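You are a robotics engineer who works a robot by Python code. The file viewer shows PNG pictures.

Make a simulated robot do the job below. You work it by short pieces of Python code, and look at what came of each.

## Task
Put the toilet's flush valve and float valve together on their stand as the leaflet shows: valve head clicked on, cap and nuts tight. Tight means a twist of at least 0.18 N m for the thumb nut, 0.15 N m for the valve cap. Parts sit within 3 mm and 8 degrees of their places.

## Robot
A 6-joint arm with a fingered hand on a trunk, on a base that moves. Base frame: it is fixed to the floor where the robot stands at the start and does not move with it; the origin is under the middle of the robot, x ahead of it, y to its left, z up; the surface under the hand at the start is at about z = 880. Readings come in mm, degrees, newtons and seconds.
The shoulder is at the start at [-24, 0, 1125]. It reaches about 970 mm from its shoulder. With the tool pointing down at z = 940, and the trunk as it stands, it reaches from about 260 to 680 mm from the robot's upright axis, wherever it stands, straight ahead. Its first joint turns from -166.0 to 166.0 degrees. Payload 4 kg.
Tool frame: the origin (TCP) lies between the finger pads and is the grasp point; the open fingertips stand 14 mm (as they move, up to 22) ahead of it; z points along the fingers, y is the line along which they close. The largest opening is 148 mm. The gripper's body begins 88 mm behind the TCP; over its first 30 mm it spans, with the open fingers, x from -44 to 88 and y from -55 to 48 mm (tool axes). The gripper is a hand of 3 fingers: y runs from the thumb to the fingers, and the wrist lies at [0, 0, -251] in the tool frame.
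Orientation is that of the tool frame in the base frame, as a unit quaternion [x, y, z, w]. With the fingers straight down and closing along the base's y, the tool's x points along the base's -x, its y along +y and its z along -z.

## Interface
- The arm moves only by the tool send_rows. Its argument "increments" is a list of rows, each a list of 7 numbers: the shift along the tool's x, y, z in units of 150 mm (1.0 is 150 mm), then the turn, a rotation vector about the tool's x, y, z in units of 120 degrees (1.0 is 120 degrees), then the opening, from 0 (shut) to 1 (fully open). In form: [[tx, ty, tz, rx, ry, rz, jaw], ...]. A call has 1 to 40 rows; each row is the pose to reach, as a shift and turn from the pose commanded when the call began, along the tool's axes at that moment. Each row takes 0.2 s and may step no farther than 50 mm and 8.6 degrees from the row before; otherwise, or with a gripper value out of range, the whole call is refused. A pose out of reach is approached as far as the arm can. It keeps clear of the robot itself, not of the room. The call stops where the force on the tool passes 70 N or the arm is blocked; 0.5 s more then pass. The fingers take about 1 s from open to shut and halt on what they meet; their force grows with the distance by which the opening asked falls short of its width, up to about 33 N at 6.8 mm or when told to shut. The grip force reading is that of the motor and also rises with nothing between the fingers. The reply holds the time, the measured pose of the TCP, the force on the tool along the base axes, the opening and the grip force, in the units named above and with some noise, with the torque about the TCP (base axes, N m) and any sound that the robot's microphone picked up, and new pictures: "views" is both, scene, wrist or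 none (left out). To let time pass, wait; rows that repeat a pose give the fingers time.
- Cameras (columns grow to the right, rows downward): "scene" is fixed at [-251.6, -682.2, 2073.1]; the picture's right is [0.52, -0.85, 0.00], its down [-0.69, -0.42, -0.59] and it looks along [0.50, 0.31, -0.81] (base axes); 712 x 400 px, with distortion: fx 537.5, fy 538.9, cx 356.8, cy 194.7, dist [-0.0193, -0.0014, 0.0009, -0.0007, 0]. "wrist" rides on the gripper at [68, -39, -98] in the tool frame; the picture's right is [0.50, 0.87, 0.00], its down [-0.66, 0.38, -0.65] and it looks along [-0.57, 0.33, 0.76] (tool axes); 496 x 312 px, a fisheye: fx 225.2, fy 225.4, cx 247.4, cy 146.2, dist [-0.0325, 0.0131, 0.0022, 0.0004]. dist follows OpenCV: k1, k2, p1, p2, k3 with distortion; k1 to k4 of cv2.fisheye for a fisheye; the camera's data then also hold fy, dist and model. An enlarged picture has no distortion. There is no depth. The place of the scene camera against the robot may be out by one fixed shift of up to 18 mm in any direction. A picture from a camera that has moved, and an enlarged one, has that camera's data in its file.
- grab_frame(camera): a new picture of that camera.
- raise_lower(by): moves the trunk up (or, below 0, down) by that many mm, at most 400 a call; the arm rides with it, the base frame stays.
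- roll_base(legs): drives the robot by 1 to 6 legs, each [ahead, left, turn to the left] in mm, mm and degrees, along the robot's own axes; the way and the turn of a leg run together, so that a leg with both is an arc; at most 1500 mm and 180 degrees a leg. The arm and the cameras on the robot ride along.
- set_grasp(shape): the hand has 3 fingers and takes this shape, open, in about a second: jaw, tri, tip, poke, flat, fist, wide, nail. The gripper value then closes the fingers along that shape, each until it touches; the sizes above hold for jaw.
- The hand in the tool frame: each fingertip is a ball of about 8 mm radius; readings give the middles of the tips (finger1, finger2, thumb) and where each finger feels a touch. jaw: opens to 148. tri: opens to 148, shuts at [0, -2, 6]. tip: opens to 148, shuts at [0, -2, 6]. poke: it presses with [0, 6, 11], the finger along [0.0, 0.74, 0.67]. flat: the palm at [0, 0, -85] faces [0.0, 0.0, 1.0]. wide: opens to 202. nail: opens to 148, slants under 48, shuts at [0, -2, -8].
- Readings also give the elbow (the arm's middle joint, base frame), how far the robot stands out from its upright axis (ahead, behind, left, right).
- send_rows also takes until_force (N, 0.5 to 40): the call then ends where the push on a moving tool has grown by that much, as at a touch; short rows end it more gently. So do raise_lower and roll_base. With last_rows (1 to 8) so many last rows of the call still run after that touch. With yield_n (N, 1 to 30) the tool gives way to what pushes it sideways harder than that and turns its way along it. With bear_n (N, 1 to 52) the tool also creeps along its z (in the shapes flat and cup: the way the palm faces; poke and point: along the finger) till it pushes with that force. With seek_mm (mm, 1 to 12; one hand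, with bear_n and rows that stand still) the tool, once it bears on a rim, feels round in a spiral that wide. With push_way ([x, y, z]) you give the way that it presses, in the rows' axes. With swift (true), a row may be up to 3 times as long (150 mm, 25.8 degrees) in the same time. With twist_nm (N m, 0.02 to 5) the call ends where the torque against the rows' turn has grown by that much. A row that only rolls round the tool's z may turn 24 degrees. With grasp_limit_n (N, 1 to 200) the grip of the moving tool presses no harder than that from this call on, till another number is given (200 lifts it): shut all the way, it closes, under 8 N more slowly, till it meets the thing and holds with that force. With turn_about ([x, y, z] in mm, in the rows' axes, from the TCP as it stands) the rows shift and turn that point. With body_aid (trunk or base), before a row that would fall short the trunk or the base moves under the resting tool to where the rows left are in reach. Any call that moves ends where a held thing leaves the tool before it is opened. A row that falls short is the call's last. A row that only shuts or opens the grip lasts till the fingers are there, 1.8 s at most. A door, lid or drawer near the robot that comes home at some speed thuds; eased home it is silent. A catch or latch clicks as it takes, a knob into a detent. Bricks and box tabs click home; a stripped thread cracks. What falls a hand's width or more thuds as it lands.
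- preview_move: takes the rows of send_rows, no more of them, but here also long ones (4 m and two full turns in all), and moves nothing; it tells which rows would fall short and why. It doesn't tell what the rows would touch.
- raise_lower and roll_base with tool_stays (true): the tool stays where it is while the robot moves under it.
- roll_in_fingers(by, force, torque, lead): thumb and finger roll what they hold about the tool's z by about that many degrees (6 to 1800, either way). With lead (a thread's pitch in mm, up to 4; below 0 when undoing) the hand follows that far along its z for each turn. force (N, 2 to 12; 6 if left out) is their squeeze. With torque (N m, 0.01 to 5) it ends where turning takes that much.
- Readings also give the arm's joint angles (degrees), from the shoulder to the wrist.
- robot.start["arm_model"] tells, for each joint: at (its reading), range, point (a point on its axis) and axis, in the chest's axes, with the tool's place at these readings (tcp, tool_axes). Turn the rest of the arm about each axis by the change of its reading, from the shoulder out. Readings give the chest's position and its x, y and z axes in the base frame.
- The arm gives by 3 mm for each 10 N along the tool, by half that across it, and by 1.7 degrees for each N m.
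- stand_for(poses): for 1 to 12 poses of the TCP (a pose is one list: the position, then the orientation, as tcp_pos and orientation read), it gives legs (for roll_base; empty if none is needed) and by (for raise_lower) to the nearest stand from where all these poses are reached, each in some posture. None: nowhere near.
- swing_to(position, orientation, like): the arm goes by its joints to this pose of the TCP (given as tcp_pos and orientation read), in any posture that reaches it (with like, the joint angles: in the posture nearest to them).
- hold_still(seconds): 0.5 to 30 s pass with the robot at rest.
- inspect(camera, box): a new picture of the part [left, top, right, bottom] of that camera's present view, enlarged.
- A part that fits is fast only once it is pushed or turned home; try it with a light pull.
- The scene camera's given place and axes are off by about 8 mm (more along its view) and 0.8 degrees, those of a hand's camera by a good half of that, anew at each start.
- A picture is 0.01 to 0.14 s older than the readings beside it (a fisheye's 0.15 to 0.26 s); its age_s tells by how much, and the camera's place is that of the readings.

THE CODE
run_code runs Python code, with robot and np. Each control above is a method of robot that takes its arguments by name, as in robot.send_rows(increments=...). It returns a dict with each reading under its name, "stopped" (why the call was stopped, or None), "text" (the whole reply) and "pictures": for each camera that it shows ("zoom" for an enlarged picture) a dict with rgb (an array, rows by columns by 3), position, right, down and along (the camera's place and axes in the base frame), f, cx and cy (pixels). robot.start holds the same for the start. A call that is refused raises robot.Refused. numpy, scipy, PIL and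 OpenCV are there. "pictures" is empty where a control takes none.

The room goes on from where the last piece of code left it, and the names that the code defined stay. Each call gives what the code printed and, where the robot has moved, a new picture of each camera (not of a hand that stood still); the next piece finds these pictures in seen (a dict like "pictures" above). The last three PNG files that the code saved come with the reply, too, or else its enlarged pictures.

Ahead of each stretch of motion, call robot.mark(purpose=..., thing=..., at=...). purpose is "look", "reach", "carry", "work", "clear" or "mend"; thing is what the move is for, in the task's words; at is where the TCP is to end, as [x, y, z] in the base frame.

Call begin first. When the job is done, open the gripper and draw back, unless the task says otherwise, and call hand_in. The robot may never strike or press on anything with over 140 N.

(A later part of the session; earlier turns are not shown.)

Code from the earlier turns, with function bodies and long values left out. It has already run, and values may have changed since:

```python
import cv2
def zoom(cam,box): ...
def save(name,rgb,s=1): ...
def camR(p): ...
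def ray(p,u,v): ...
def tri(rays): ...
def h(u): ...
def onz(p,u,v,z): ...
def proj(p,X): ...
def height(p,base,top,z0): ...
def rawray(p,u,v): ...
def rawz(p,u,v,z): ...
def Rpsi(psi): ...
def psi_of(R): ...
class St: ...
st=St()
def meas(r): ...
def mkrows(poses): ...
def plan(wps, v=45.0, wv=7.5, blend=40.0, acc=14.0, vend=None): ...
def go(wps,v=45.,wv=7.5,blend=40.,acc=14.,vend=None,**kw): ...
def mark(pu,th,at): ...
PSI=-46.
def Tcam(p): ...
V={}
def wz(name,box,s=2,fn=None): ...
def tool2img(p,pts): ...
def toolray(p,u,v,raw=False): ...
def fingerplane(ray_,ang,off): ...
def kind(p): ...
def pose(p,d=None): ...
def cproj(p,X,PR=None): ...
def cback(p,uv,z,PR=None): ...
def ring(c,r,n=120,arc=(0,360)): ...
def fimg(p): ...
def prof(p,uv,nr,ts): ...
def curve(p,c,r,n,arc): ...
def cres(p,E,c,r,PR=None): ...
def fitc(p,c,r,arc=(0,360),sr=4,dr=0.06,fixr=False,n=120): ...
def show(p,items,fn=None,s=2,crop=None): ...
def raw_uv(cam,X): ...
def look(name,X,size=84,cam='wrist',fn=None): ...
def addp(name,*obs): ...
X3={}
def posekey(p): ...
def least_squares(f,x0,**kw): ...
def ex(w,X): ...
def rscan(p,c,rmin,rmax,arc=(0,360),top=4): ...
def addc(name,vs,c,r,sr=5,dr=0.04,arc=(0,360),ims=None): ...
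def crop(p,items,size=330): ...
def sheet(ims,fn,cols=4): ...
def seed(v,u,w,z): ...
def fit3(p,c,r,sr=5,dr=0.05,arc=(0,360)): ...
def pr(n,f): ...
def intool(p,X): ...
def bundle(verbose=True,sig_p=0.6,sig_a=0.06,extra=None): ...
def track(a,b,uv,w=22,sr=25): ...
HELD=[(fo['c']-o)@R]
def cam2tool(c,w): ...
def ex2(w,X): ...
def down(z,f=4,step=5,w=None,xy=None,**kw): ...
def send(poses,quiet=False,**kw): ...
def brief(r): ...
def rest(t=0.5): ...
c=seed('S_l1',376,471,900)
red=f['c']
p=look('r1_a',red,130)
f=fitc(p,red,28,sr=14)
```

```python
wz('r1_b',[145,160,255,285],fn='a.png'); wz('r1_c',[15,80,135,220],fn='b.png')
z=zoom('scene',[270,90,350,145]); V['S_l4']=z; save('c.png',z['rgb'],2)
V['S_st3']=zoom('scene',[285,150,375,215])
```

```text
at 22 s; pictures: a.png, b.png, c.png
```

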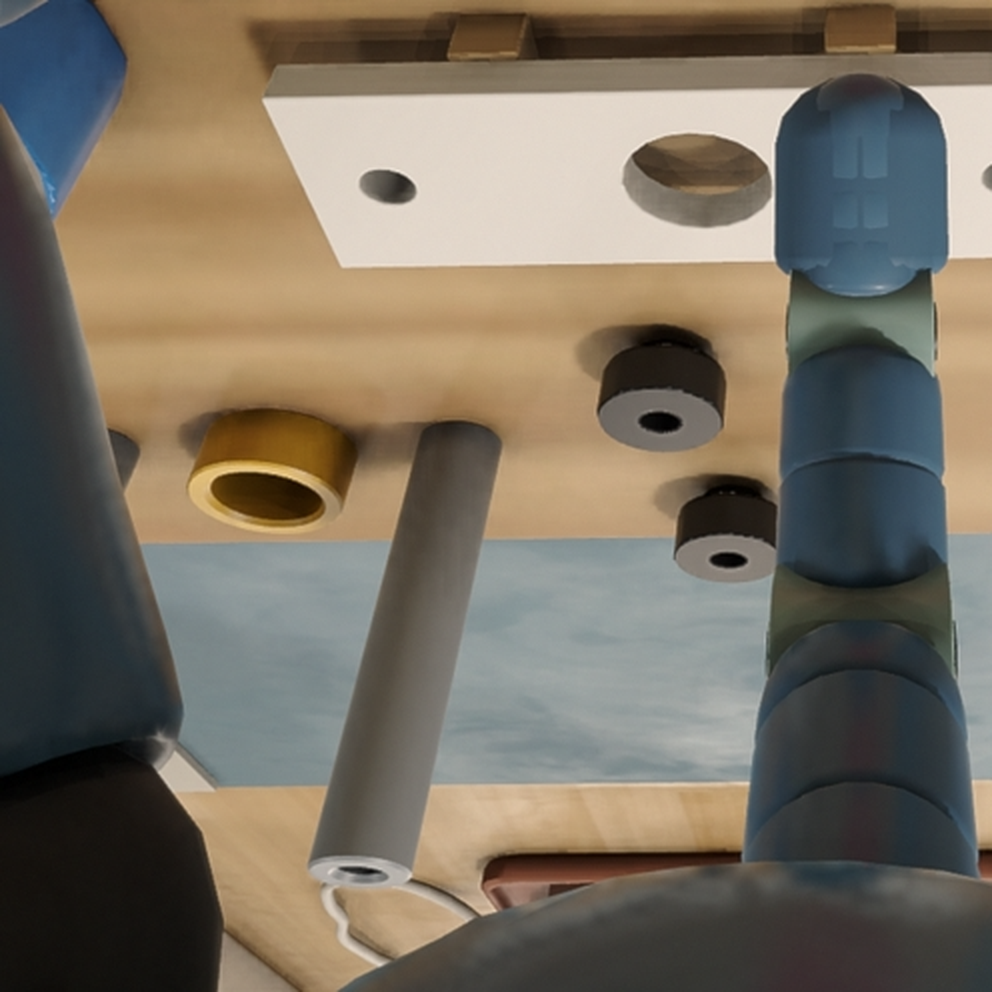

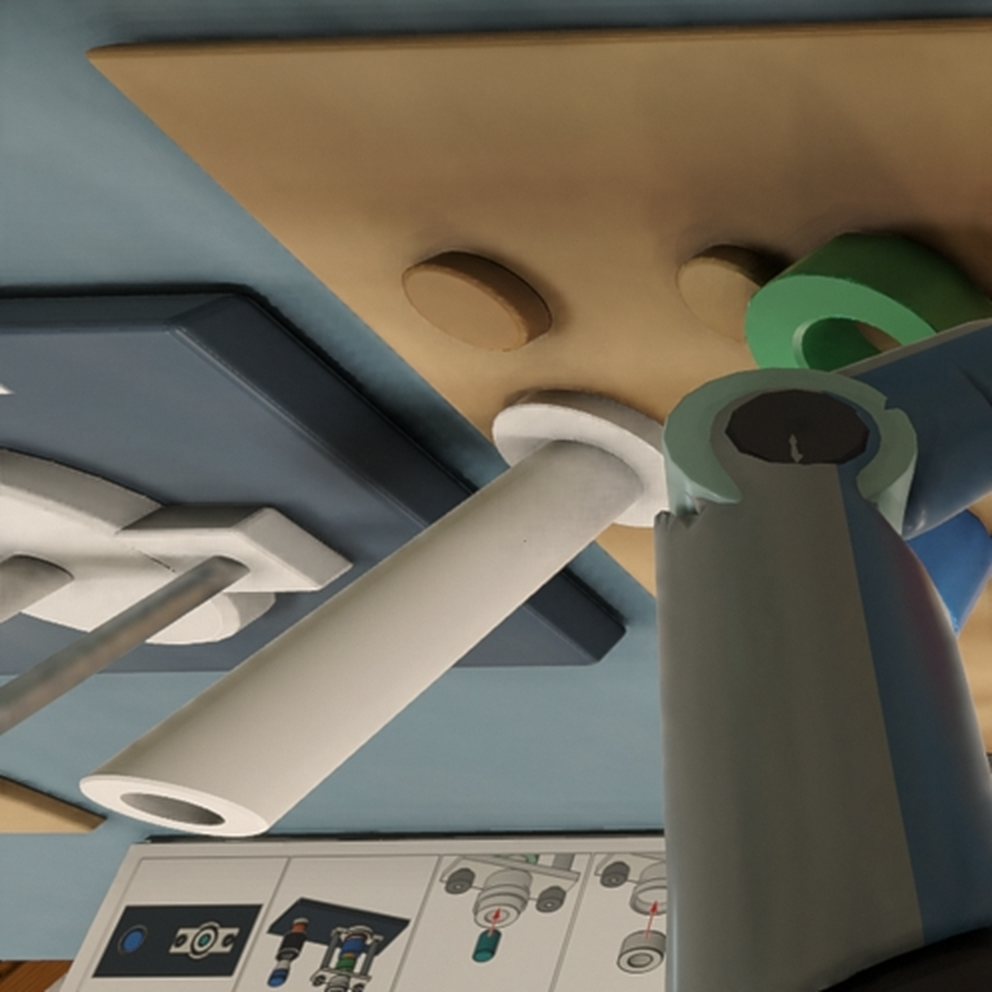

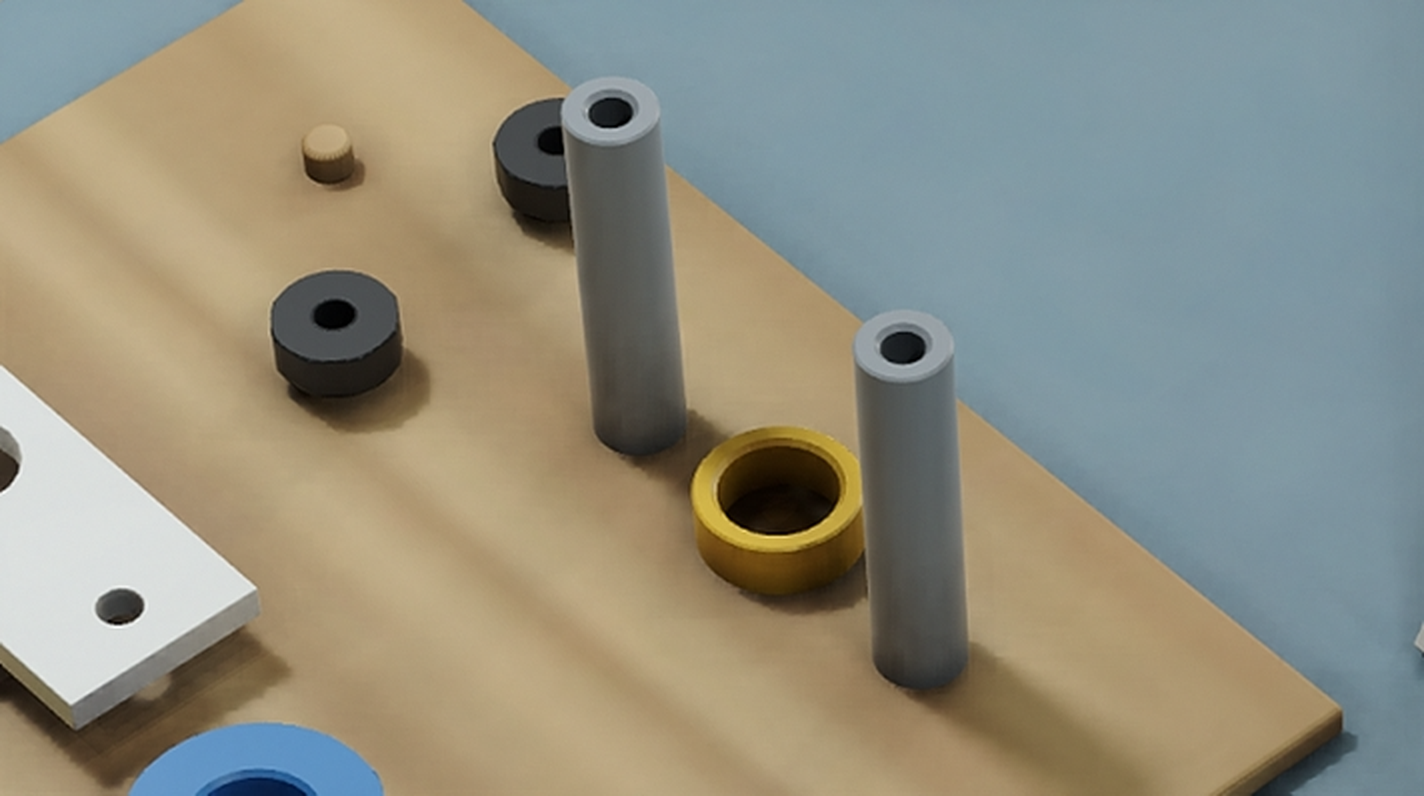

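```python
addp('bh1',('r1_b',388,187)); addp('bridge',('r1_b',698,181)); addp('nut1',('r1_b',660,422)); addp('sp1',('r1_b',360,872),('S_l4',611,109)); addp('tube',('r1_c',173,807))
addp('nut2',('r1_b',728,560),('S_l4',557,140)); addp('sp2',('S_l4',903,344),('W0_b',210,755))
addp('yellow',('r1_b',265,498),('S_l4',779,486),('W0_b',259,662))
addp('c1',('r1_c',176,329)); addp('c2',('r1_c',596,661))
addp('redpeg',('r1_a',532,549),('S_l1',377,475))
X3['nut2']=np.array([690,130,900.]); X3['sp2']=np.array([625,-25,975.]); X3['yellow']=np.array([630,22,900.]); X3['redpeg']=red.copy()
addc('c_red',['S_l1'],red,28.8,sr=2,dr=.01); addc('c_red',['r1_a'],f['c'],28.16,sr=2,dr=.01)
HELD=[HELD[0]*10.83/11]
def ex2(w,X): return np.r_[ex(w,X),np.ravel([cam2tool(c,w)[:2]/0.8 for c in HELD]),(X['studL'][2]-X['studR'][2])/0.3,(X['c_pipe'][3]-9.0)/0.05,(X['c_pipe'][:2]-X['c_foot'][:2])/0.15,(X['sp1'][2]-X['sp2'][2])/0.3,(X['nut1'][2]-X['nut2'][2])/0.3]
X3['c_foot']=np.array([376,-323,908.])
bundle(extra=ex2)
```

```text
c_red S_l1 [451.99 231.11 900.  ] r 28.81 n 108 rms 0.24
c_red r1_a [453.95 234.47 900.  ] r 28.17 n 100 rms 0.33
wrist [ 2.94 -2.03 -2.11 -0.23 -0.43  0.46] [0.61 1.96 2.24 0.06 0.06 0.06]
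scene [-16.74  -0.11   5.02   0.7    0.17  -0.68] [1.77 2.43 2.82 0.07 0.07 0.06]
peg [ 419.95 -164.48  963.49] [1.7, 0.7, 0.5]
studR [ 406.25 -216.56 1023.49] [0.9, 0.6, 0.5, 0.8]
c4 [ 297.16 -357.18  896.82] [0.6, 0.5]
c3 [ 429.55 -392.53  896.62] [0.3, 0.7, 0.4]
c1 [379.4  -51.1  896.55] [1.0, 0.2, 1.1, 1.3, 0.7]
c2 [511.75 -85.91 896.63] [0.4, 0.9, 0.2, 0.6, 1.2]
cap [ 249.03 -480.51  905.47] [1.2, 0.6, 2.8]
chrome [ 419.3  -598.15  915.54] [0.9, 1.1, 1.1]
purple [ 444.98 -675.36  896.75] [0.2, 0.4, 0.3]
dia [ 503.7  -556.83  893.36] [0.4, 0.2, 0.3]
cross [ 352.89 -580.8   896.83] [0.3, 0.9, 1.0, 0.4, 0.5, 0.2, 0.4, 0.6]
trayc [ 234.67 -402.06  884.88] [0.1, 0.2]
tube [443.32  -3.62 989.93] [1.2, 0.3, 0.5, 0.6, 0.5]
green [430.63 106.32 909.95] [0.5, 0.8]
bridge [552.06 173.48 903.18] [0.7, 0.9, 1.9, 2.3, 0.5]
bh1 [537.32 120.28 903.41] [0.2, 0.3, 0.5, 0.5, 0.2]
bh2 [566.   226.53 903.47] [0.1, 0.2]
nut1 [629.34 134.32 901.85] [0.4, 0.6, 1.7, 1.7, 0.6]
sp1 [650.12  71.51 975.58] [0.8, 0.1, 0.9, 0.3]
studL [ 434.06 -110.78 1023.42] [0.5, 0.8, 0.2, 0.7]
nut2 [697.16 125.33 901.97] [0.5, 0.2]
sp2 [626.57 -15.35 975.56] [0.2, 0.4]
yellow [639.59  28.45 899.77] [0.2, 0.8, 1.5]
redpeg [456.01 233.07 895.22] [0.5, 0.9]
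c_orange [ 308.37 -532.52  910.96] r 10.83 [0.16, 0.21, 0.24]
c_wring [ 403.38 -527.33  904.53] r 11.63 [0.21, 0.21, 0.24, 0.19, 0.2, 0.18, 0.41]
c_pipe [ 377.04 -323.01 1011.89] r 9.01 [0.34, 0.42, 0.34, 0.43, 0.37]
c_head [ 334.51 -485.57  926.65] r 17.41 [0.31, 0.24, 0.26, 0.26, 0.41]
c_float [ 276.14 -642.61  932.13] r 28.40 [0.36, 0.31, 0.29, 0.46]
c_foot [ 376.97 -323.11  909.42] r 19.88 [0.22, 0.33, 0.29, 0.29]
c_red [456.4  233.42 896.25] r 28.86 [0.25, 0.34]
[ 231.6 -513.3 1148.8] [ 1.6  -1.3  -0.16 -0.37  0.28  0.01] loose
[ 232.5 -511.7 1003.7] [ 0.29  3.2  -3.08 -0.06  0.15 -0.03] loose
[ 232.6 -511.3 1004. ] [ 0.36 -0.08  0.82 -0.05 -0.    0.04] 
[ 234.  -514.3 1047.7] [ 0.54  2.82 -4.89  0.03  0.01  0.01] loose
[ 289.8 -286.6 1290.1] [ 0.63  0.24  0.14 -0.06  0.01 -0.03] 
[ 300.5 -300.3 1126.2] [-0.47 -0.17  0.28  0.01 -0.02 -0.01] 
[ 305.  -300.1 1170.4] [-1.39  1.12 -0.42  0.04 -0.09 -0.12] loose
[ 305.5 -300.5 1170. ] [-0.54  0.4  -0.59  0.05 -0.01  0.01] 
[ 376.8  253.5 1054.4] [-0.04 -0.08 -0.1   0.05 -0.03  0.01]
at 22 s; pictures: none, as the robot has not moved
```

```python
p=V['r1_a']; t=Tcam(p)[0]; print(t,st.p)
xy=st.p[:2]+X3['c_red'][:2]-t[:2]
r=go([([*xy,908],PSI,72)],v=22,acc=10)
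r=down(899,f=3,step=4.5)
rest()
p=wz('r2_a',[165,50,330,215]); print(Tcam(p)[0])
f=fit3(p,X3['c_red'],28.86,sr=14,dr=.03); pr('red',f); print(intool(p,f['c']))
def tips_overlay(p,im,tips,s=2,rad=8):
    t,R=Tcam(p); o,Rc=pose(p)
    for q in tips:
        X=t+R@np.array(q); u,v=cproj(p,X)[0]; cv2.circle(im,(int((u+.5)*s),int((v+.5)*s)),int(s*rad*p['f']/((X-o)@Rc[:,2])),(255,255,0),1)
    return im
save('a.png',tips_overlay(p,show(p,[f]),st.last['fingertips']))
```

```text
[452.36 232.19 956.38] [451.99 231.1  955.  ]
time: 23.2 | tcp_pos: [456.0, 232.8, 911.6] | ft_force: [-0.5, 0.5, 1.0] | wrist_torque: [0.0, 0.0, 0.0] | width: 70.6 | gripper_force: 0.0 | fingertips: [[37.7, 21.7, 6.0], [-37.4, 22.2, 6.6], [0.0, -44.3, 6.8]]
time: 24.3 | tcp_pos: [455.4, 233.3, 902.0] | ft_force: [-0.7, 0.5, 1.8] | wrist_torque: [0.03, 0.03, -0.03] | width: 72.0 | gripper_force: 0.0 | fingertips: [[37.7, 21.7, 6.0], [-38.4, 21.8, 5.6], [0.0, -44.3, 6.8]] | touch: [[37.7, 22.6, 15.3], -, -] | stopped in row 2: the force on the tool changed by as much as was asked; the commanded pose now lies on the row's line, as far along as the tool got
time: 24.8 | tcp_pos: [455.5, 233.3, 902.1] | ft_force: [-0.1, -0.3, -0.1] | mean force: [-0.03, 0.23, 1.1] | wrist_torque: [0.03, -0.02, 0.02] | width: 72.0 | gripper_force: 0.1 | fingertips: [[37.7, 21.7, 6.0], [-38.4, 21.8, 5.6], [0.0, -44.3, 6.8]] | touch: [[37.6, 22.7, 14.9], -, -]
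[456.23 233.23 903.19]
red [456.52 233.9  896.99] r 28.86 n 98 rms 0.31
[0.27 0.68 6.2 ]
at 25 s; pictures: scene, wrist, a.png
```

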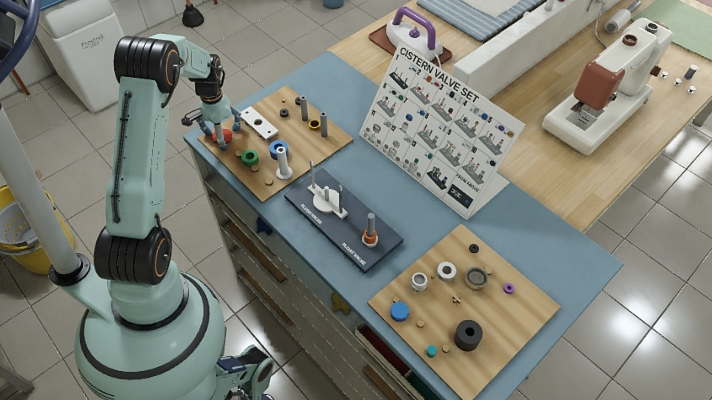

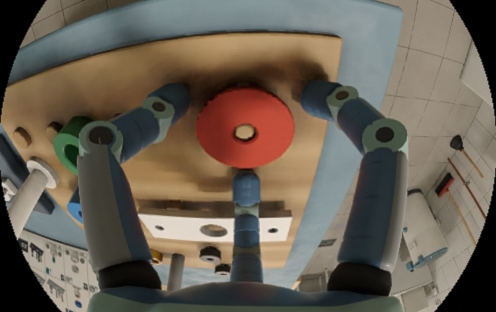

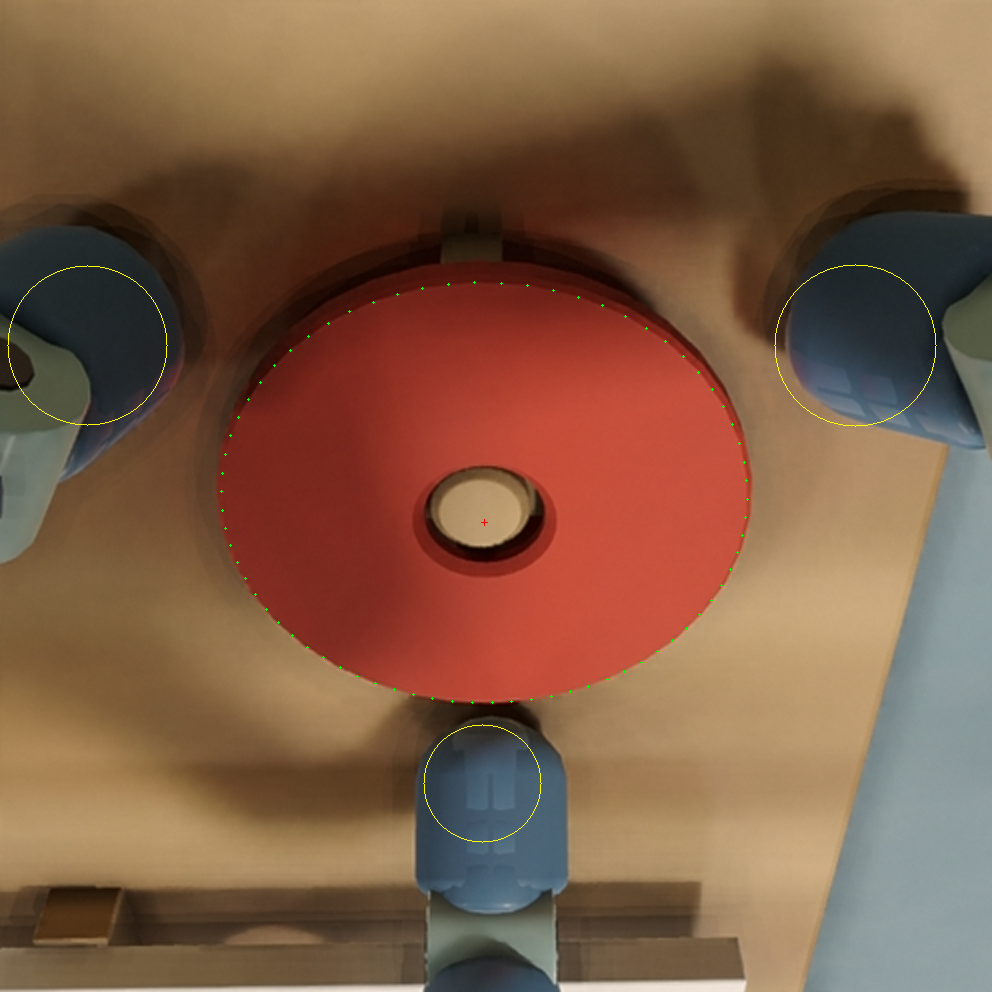

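```python
print(st.p)
r=send([(st.p+[0,0,0.3],st.R,0)],grasp_limit_n=10)
p=wz('r3_a',[165,50,330,215])
f=fit3(p,X3['c_red'],28.86,sr=14,dr=.03); pr('red',f); print(intool(p,f['c']))
save('a.png',tips_overlay(p,show(p,[f]),st.last['fingertips']))
```

```text
[456.02 232.33 902.  ]
time: 26.7 | tcp_pos: [455.4, 233.2, 901.9] | ft_force: [-0.8, 0.0, -0.2] | wrist_torque: [0.02, 0.01, -0.02] | width: 51.2 | gripper_force: 10.1 | fingertips: [[29.1, 17.4, 5.7], [-27.8, 15.7, 6.0], [0.2, -32.8, 5.4]] | touch: [[26.0, 14.1, 6.8], [-22.9, 12.4, 6.0], [0.8, -28.0, 6.1]]
red [456.83 234.47 897.41] r 28.86 n 88 rms 0.33
[0.48 1.36 5.57]
at 27 s; pictures: scene, wrist, a.png
```

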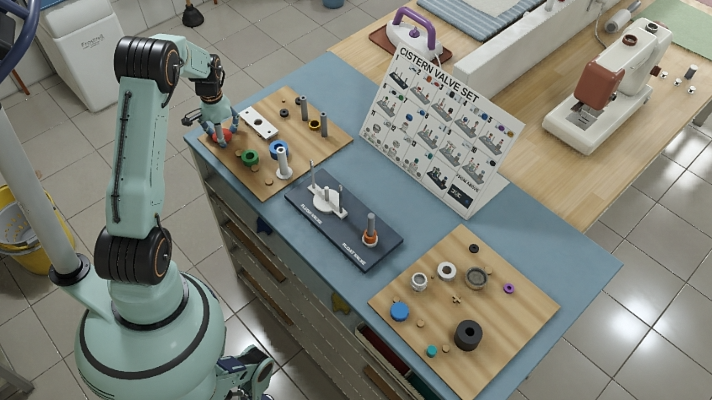

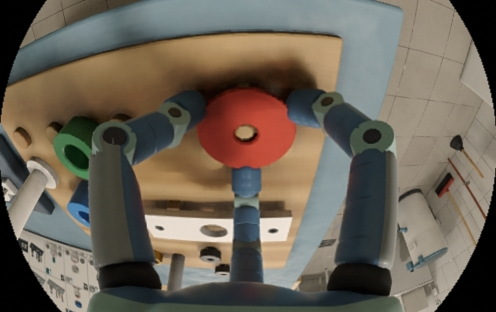

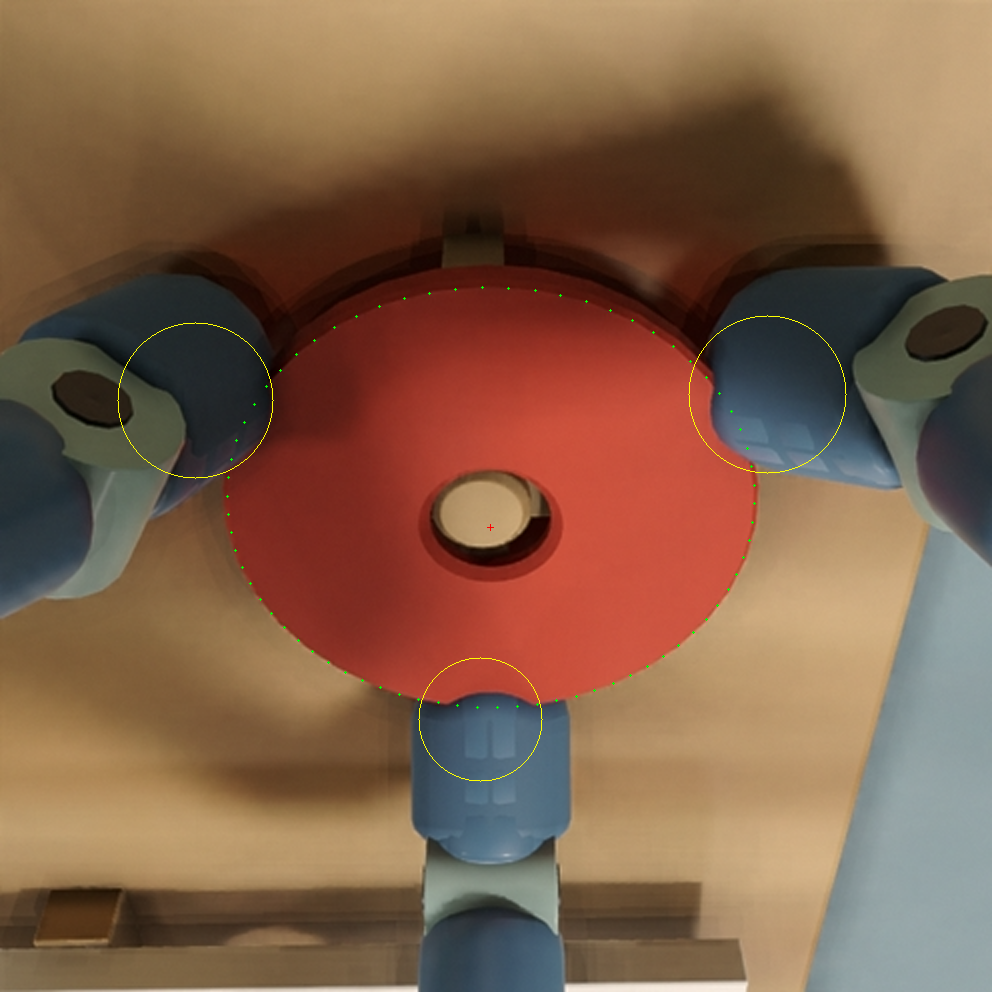

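```python
mark('carry','red seal',[420,-164.5,925])
r=go([([456,232.3,960],PSI,0),([435,10,1058],PSI,0),([419.5,-165.5,1052],PSI,0)],blend=[25,70])
rest()
p=wz('r4_a',[165,20,330,185]); t=Tcam(p)[0]; print(t)
f=fit3(p,t+[1,0,-5.6],28.86,sr=10,dr=.03); pr('red',f); print(intool(p,f['c']))
show(p,[f,(X3['peg'],3.6),(X3['studR'],3),(X3['studL'],3)],'a.png')
wz('r4_b',[205,15,288,98],fn='b.png'); wz('r4_c',[110,10,385,150],fn='c.png')
```

```text
time: 29.8 | tcp_pos: [420.0, -164.3, 1052.9] | ft_force: [0.4, 0.3, -0.6] | wrist_torque: [0.0, 0.05, 0.02] | width: 51.2 | gripper_force: 9.6 | fingertips: [[29.6, 17.0, 6.4], [-27.2, 16.8, 4.9], [0.3, -33.4, 6.3]] | touch: [[25.8, 12.9, 6.1], [-23.3, 13.2, 4.6], [1.3, -28.6, 5.6]]
time: 30.3 | tcp_pos: [420.2, -164.3, 1053.2] | ft_force: [0.4, 0.7, -0.3] | mean force: [-0.17, -0.21, 0.02] | wrist_torque: [0.0, 0.02, -0.03] | width: 51.2 | gripper_force: 10.1 | fingertips: [[29.6, 17.0, 6.4], [-27.2, 16.8, 4.9], [0.3, -33.4, 6.3]] | touch: [[25.5, 12.9, 6.1], [-22.5, 13.7, 5.4], [1.0, -28.9, 6.5]]
[ 420.68 -165.36 1053.86]
red [ 420.47 -163.87 1048.91] r 28.86 n 94 rms 0.34
[1.2  0.89 4.95]
at 30 s; pictures: scene, wrist, a.png, b.png, c.png
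```

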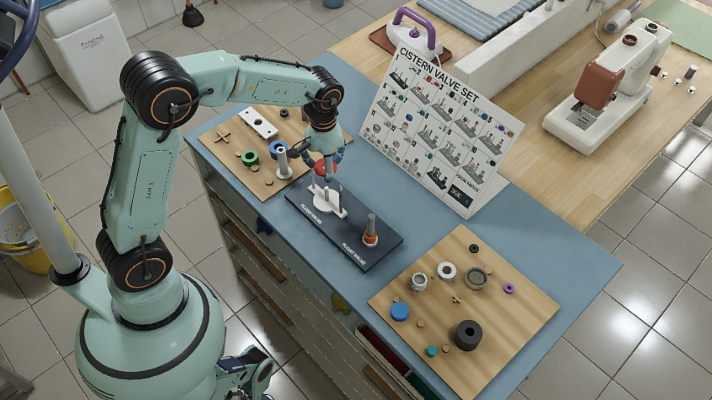

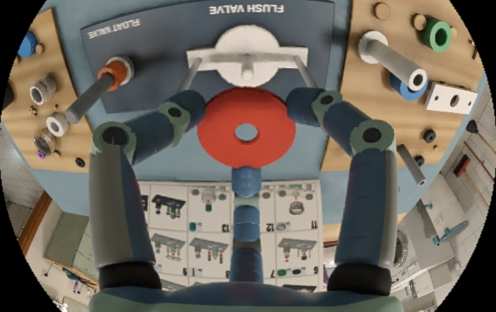

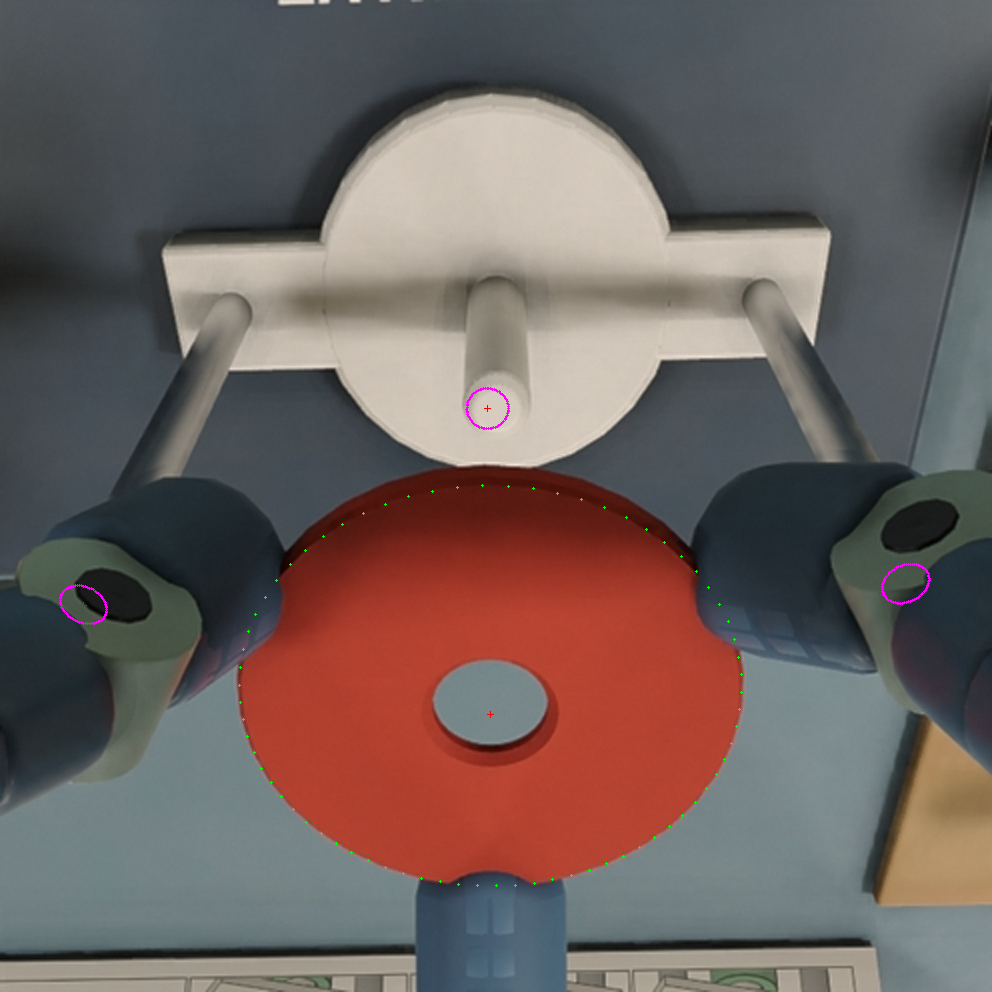

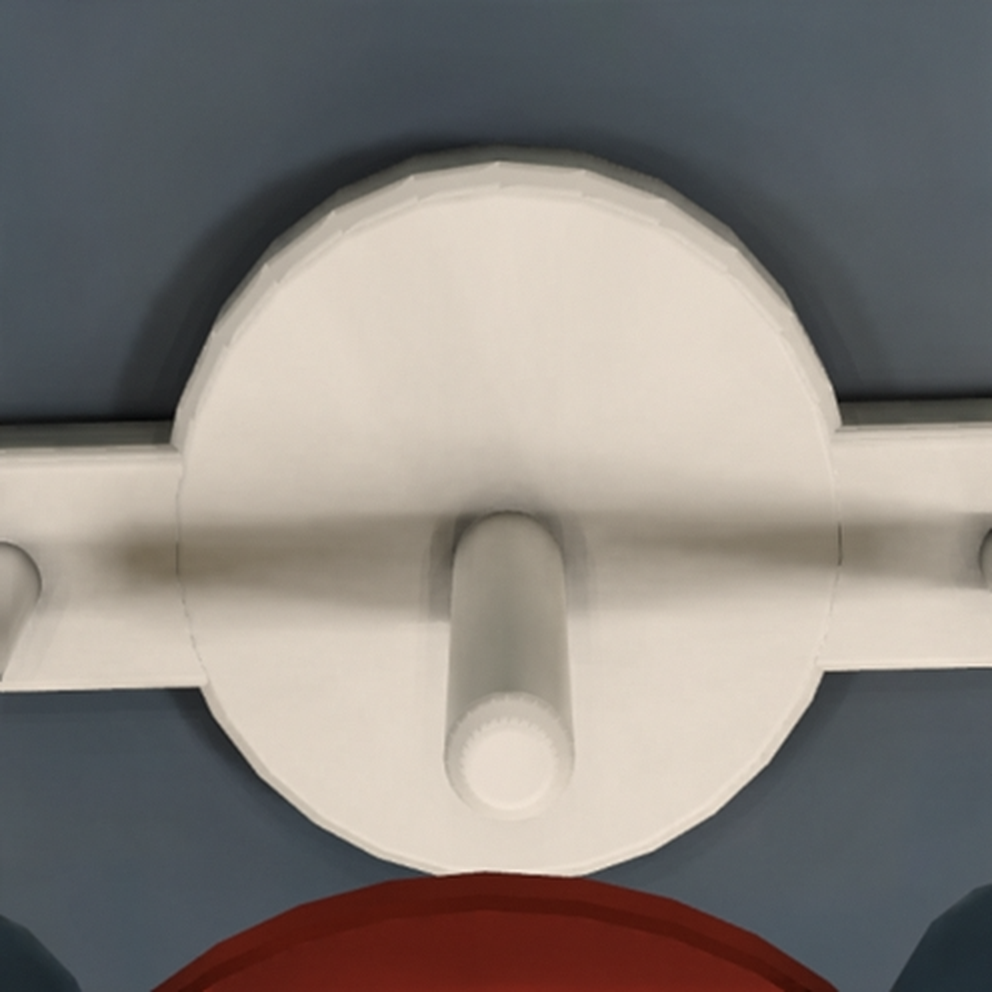

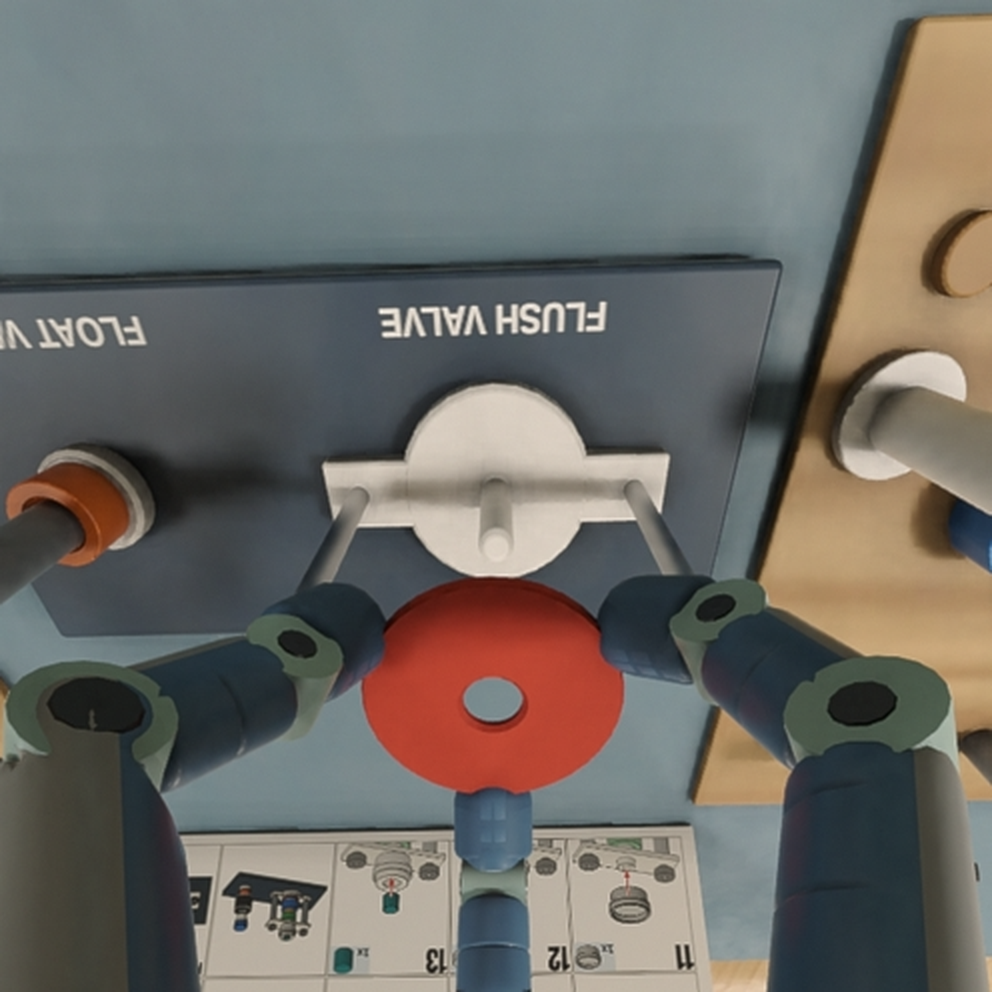

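```python
p=V['r4_b']
c=seed('r4_b',510,768,963.5); print('top',c, rscan(p,c,2,8))
g=fitc(p,seed('r4_b',510,756,961.5),6.0,sr=2,dr=.04); pr('peg chamfer',g)
for z_ in (905,907,909,911): print(z_,seed('r4_b',510,567,z_))
cs=seed('r4_b',509,520,907); print(rscan(p,cs,30,42))
gs=fitc(p,cs,37,sr=4,dr=.04); pr('seat',gs)
hl=fitc(V['r4_a'],f['c'],7.7,sr=2,dr=.04); pr('hole',hl); print(rscan(V['r4_a'],f['c'],4,10))
show(p,[g,gs],'a.png')
```

```text
top [ 420.78 -162.95  963.5 ] [(4.1, 3.7), (4.25, 3.8), (6.2, 4.6), (6.3, 4.6)]
peg chamfer [ 420.57 -162.98  961.5 ] r 6.05 n 79 rms 0.26
905 [ 422.6  -163.36  905.  ]
907 [ 421.96 -163.17  907.  ]
909 [ 421.31 -162.99  909.  ]
911 [ 420.67 -162.8   911.  ]
[(35.6, 7.4), (41.3, 6.2), (41.6, 6.3), (41.8, 6.7)]
seat [ 418.29 -162.37  907.  ] r 36.72 n 42 rms 0.39
hole [ 420.52 -163.95 1048.91] r 7.88 n 94 rms 0.26
[(5.1, 10.0), (6.0, 13.0), (7.85, 17.8), (9.75, 0.5)]
at 30 s; pictures: a.png
```

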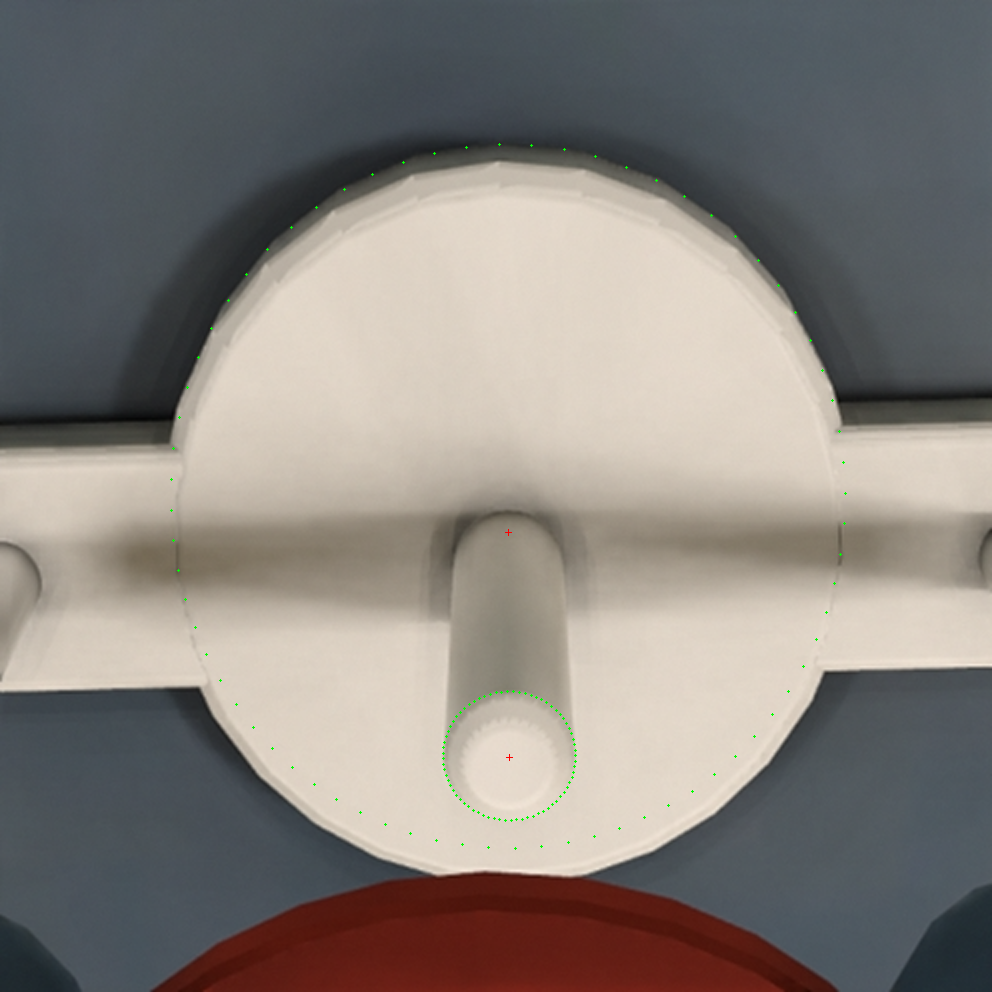

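```python
xy=st.p[:2]+[0.2,1.0]
r=go([([*xy,982],PSI,0)],v=26,acc=10)
r=down(929,f=3,step=5)
p=wz('r5_a',[165,50,330,215],fn='a.png')
```

```text
time: 31.8 | tcp_pos: [419.1, -163.3, 983.6] | ft_force: [-0.6, -0.3, -0.6] | wrist_torque: [-0.01, 0.0, 0.01] | width: 51.2 | gripper_force: 9.9 | fingertips: [[29.6, 17.0, 6.4], [-28.2, 15.9, 5.0], [0.3, -33.4, 6.3]] | touch: [[26.2, 13.0, 5.7], [-23.0, 12.7, 5.5], [0.6, -29.0, 5.6]]
time: 33.3 | tcp_pos: [420.1, -165.1, 968.6] | ft_force: [0.8, 1.0, 0.0] | wrist_torque: [0.03, 0.0, -0.02] | width: 51.2 | gripper_force: 10.3 | fingertips: [[29.6, 17.0, 6.4], [-28.2, 15.9, 5.0], [0.3, -33.4, 6.3]] | touch: [[25.9, 13.6, 6.1], [-22.2, 13.0, 6.1], [1.0, -28.3, 6.3]] | stopped in row 5: the force on the tool changed by as much as was asked; the commanded pose now lies on the row's line, as far along as the tool got
at 33 s; pictures: scene, wrist, a.png
```

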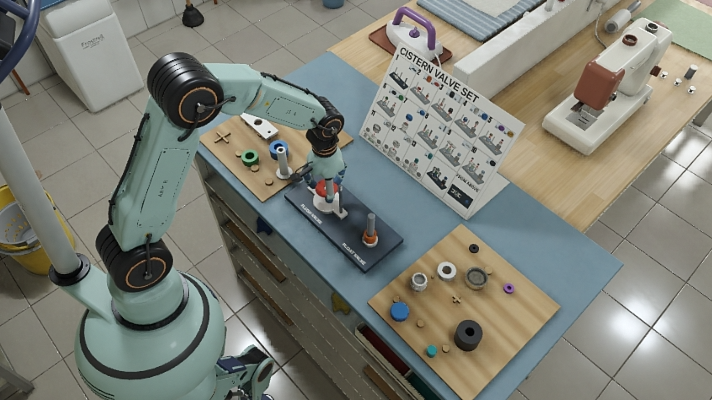

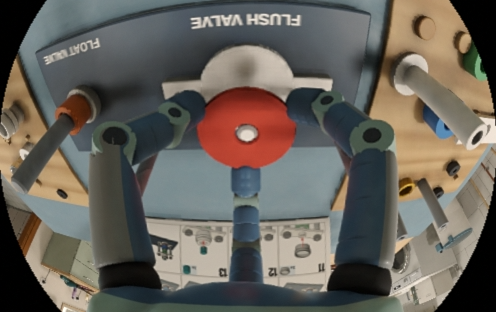

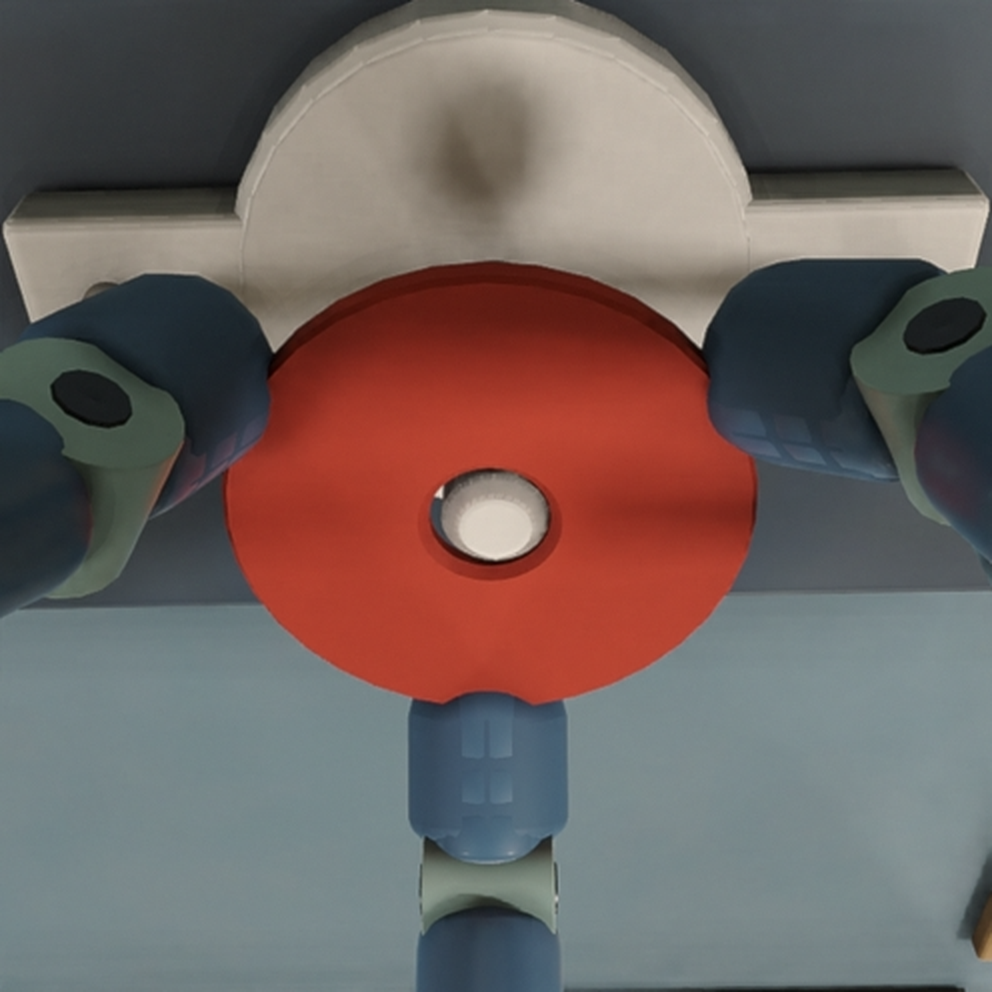

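```python
xy=st.p[:2]+[0.5,0.8]
r=send([(np.r_[xy,z_],st.R,0) for z_ in np.linspace(st.p[2]-3,930,9)],until_force=6)
p=wz('r6_a',[165,50,330,215],fn='a.png'); print(st.p)
```

```text
time: 35.4 | tcp_pos: [419.7, -163.1, 931.3] | ft_force: [0.1, -0.6, -0.1] | wrist_torque: [0.02, -0.01, -0.01] | width: 50.6 | gripper_force: 10.0 | fingertips: [[28.8, 16.7, 6.5], [-27.9, 16.4, 5.9], [0.3, -33.4, 6.3]] | touch: [[24.8, 13.9, 6.3], [-24.5, 12.7, 6.3], [1.0, -27.7, 5.3]]
[ 420.2 -163.7  930. ]
at 35 s; pictures: scene, wrist, a.png
```

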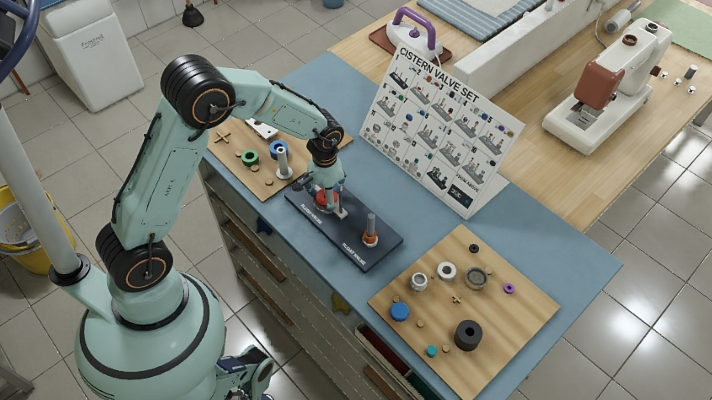

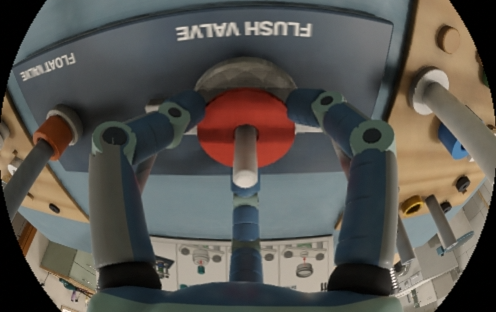

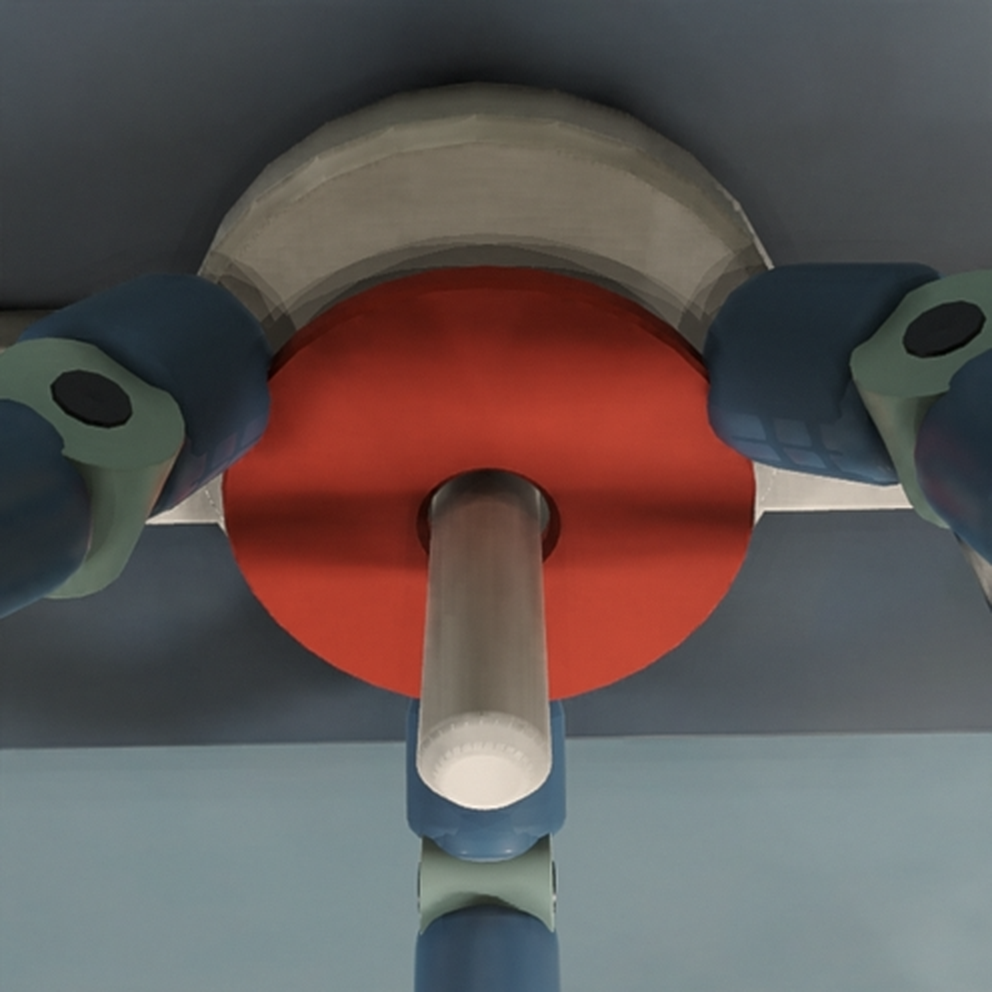

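```python
PEG=st.p[:2].copy(); PIPE=np.array([377.0,-321.8])
mark('clear','red seal',[*PEG,1055])
r=send([(st.p,st.R,68)],quiet=True)
T=X3['tube']
mark('reach','overflow tube',[T[0],T[1],965])
r=go([([*PEG,1062],PSI,64),([T[0],T[1],1058],PSI,50),([T[0]-0.5,T[1]-0.5,1020],PSI,48)],blend=[22,30])
rest()
p=wz('t1_a',[185,15,310,140]); t=Tcam(p)[0]; print(t)
f=fitc(p,T,6.8,sr=14,dr=.03); pr('tube',f); print(rscan(p,f['c'],4,14)); show(p,[f],'a.png')
look('S_r',[420,-164,930],60,cam='scene',fn='b.png')
```

```text
time: 38.8 | tcp_pos: [441.8, -2.5, 1016.8] | ft_force: [0.0, -0.1, 0.0] | wrist_torque: [0.01, -0.03, 0.02] | width: 46.4 | gripper_force: 0.1 | fingertips: [[28.3, 16.0, 6.7], [-28.6, 15.9, 5.1], [-0.4, -31.6, 5.6]]
time: 39.3 | tcp_pos: [441.8, -2.7, 1017.3] | ft_force: [0.7, 0.3, 0.2] | mean force: [-0.06, 0.18, -0.32] | wrist_torque: [0.02, 0.01, 0.02] | width: 46.1 | gripper_force: 0.3 | fingertips: [[28.3, 16.0, 6.7], [-28.6, 15.9, 5.1], [-0.4, -31.6, 5.6]]
[ 442.64   -4.95 1019.02]
tube [445.32  -2.74 989.93] r 6.67 n 120 rms 0.17
[(4.45, 2.3), (5.3, 2.2), (6.8, 25.0), (11.55, 15.2)]
at 39 s; pictures: scene, wrist, a.png, b.png
```

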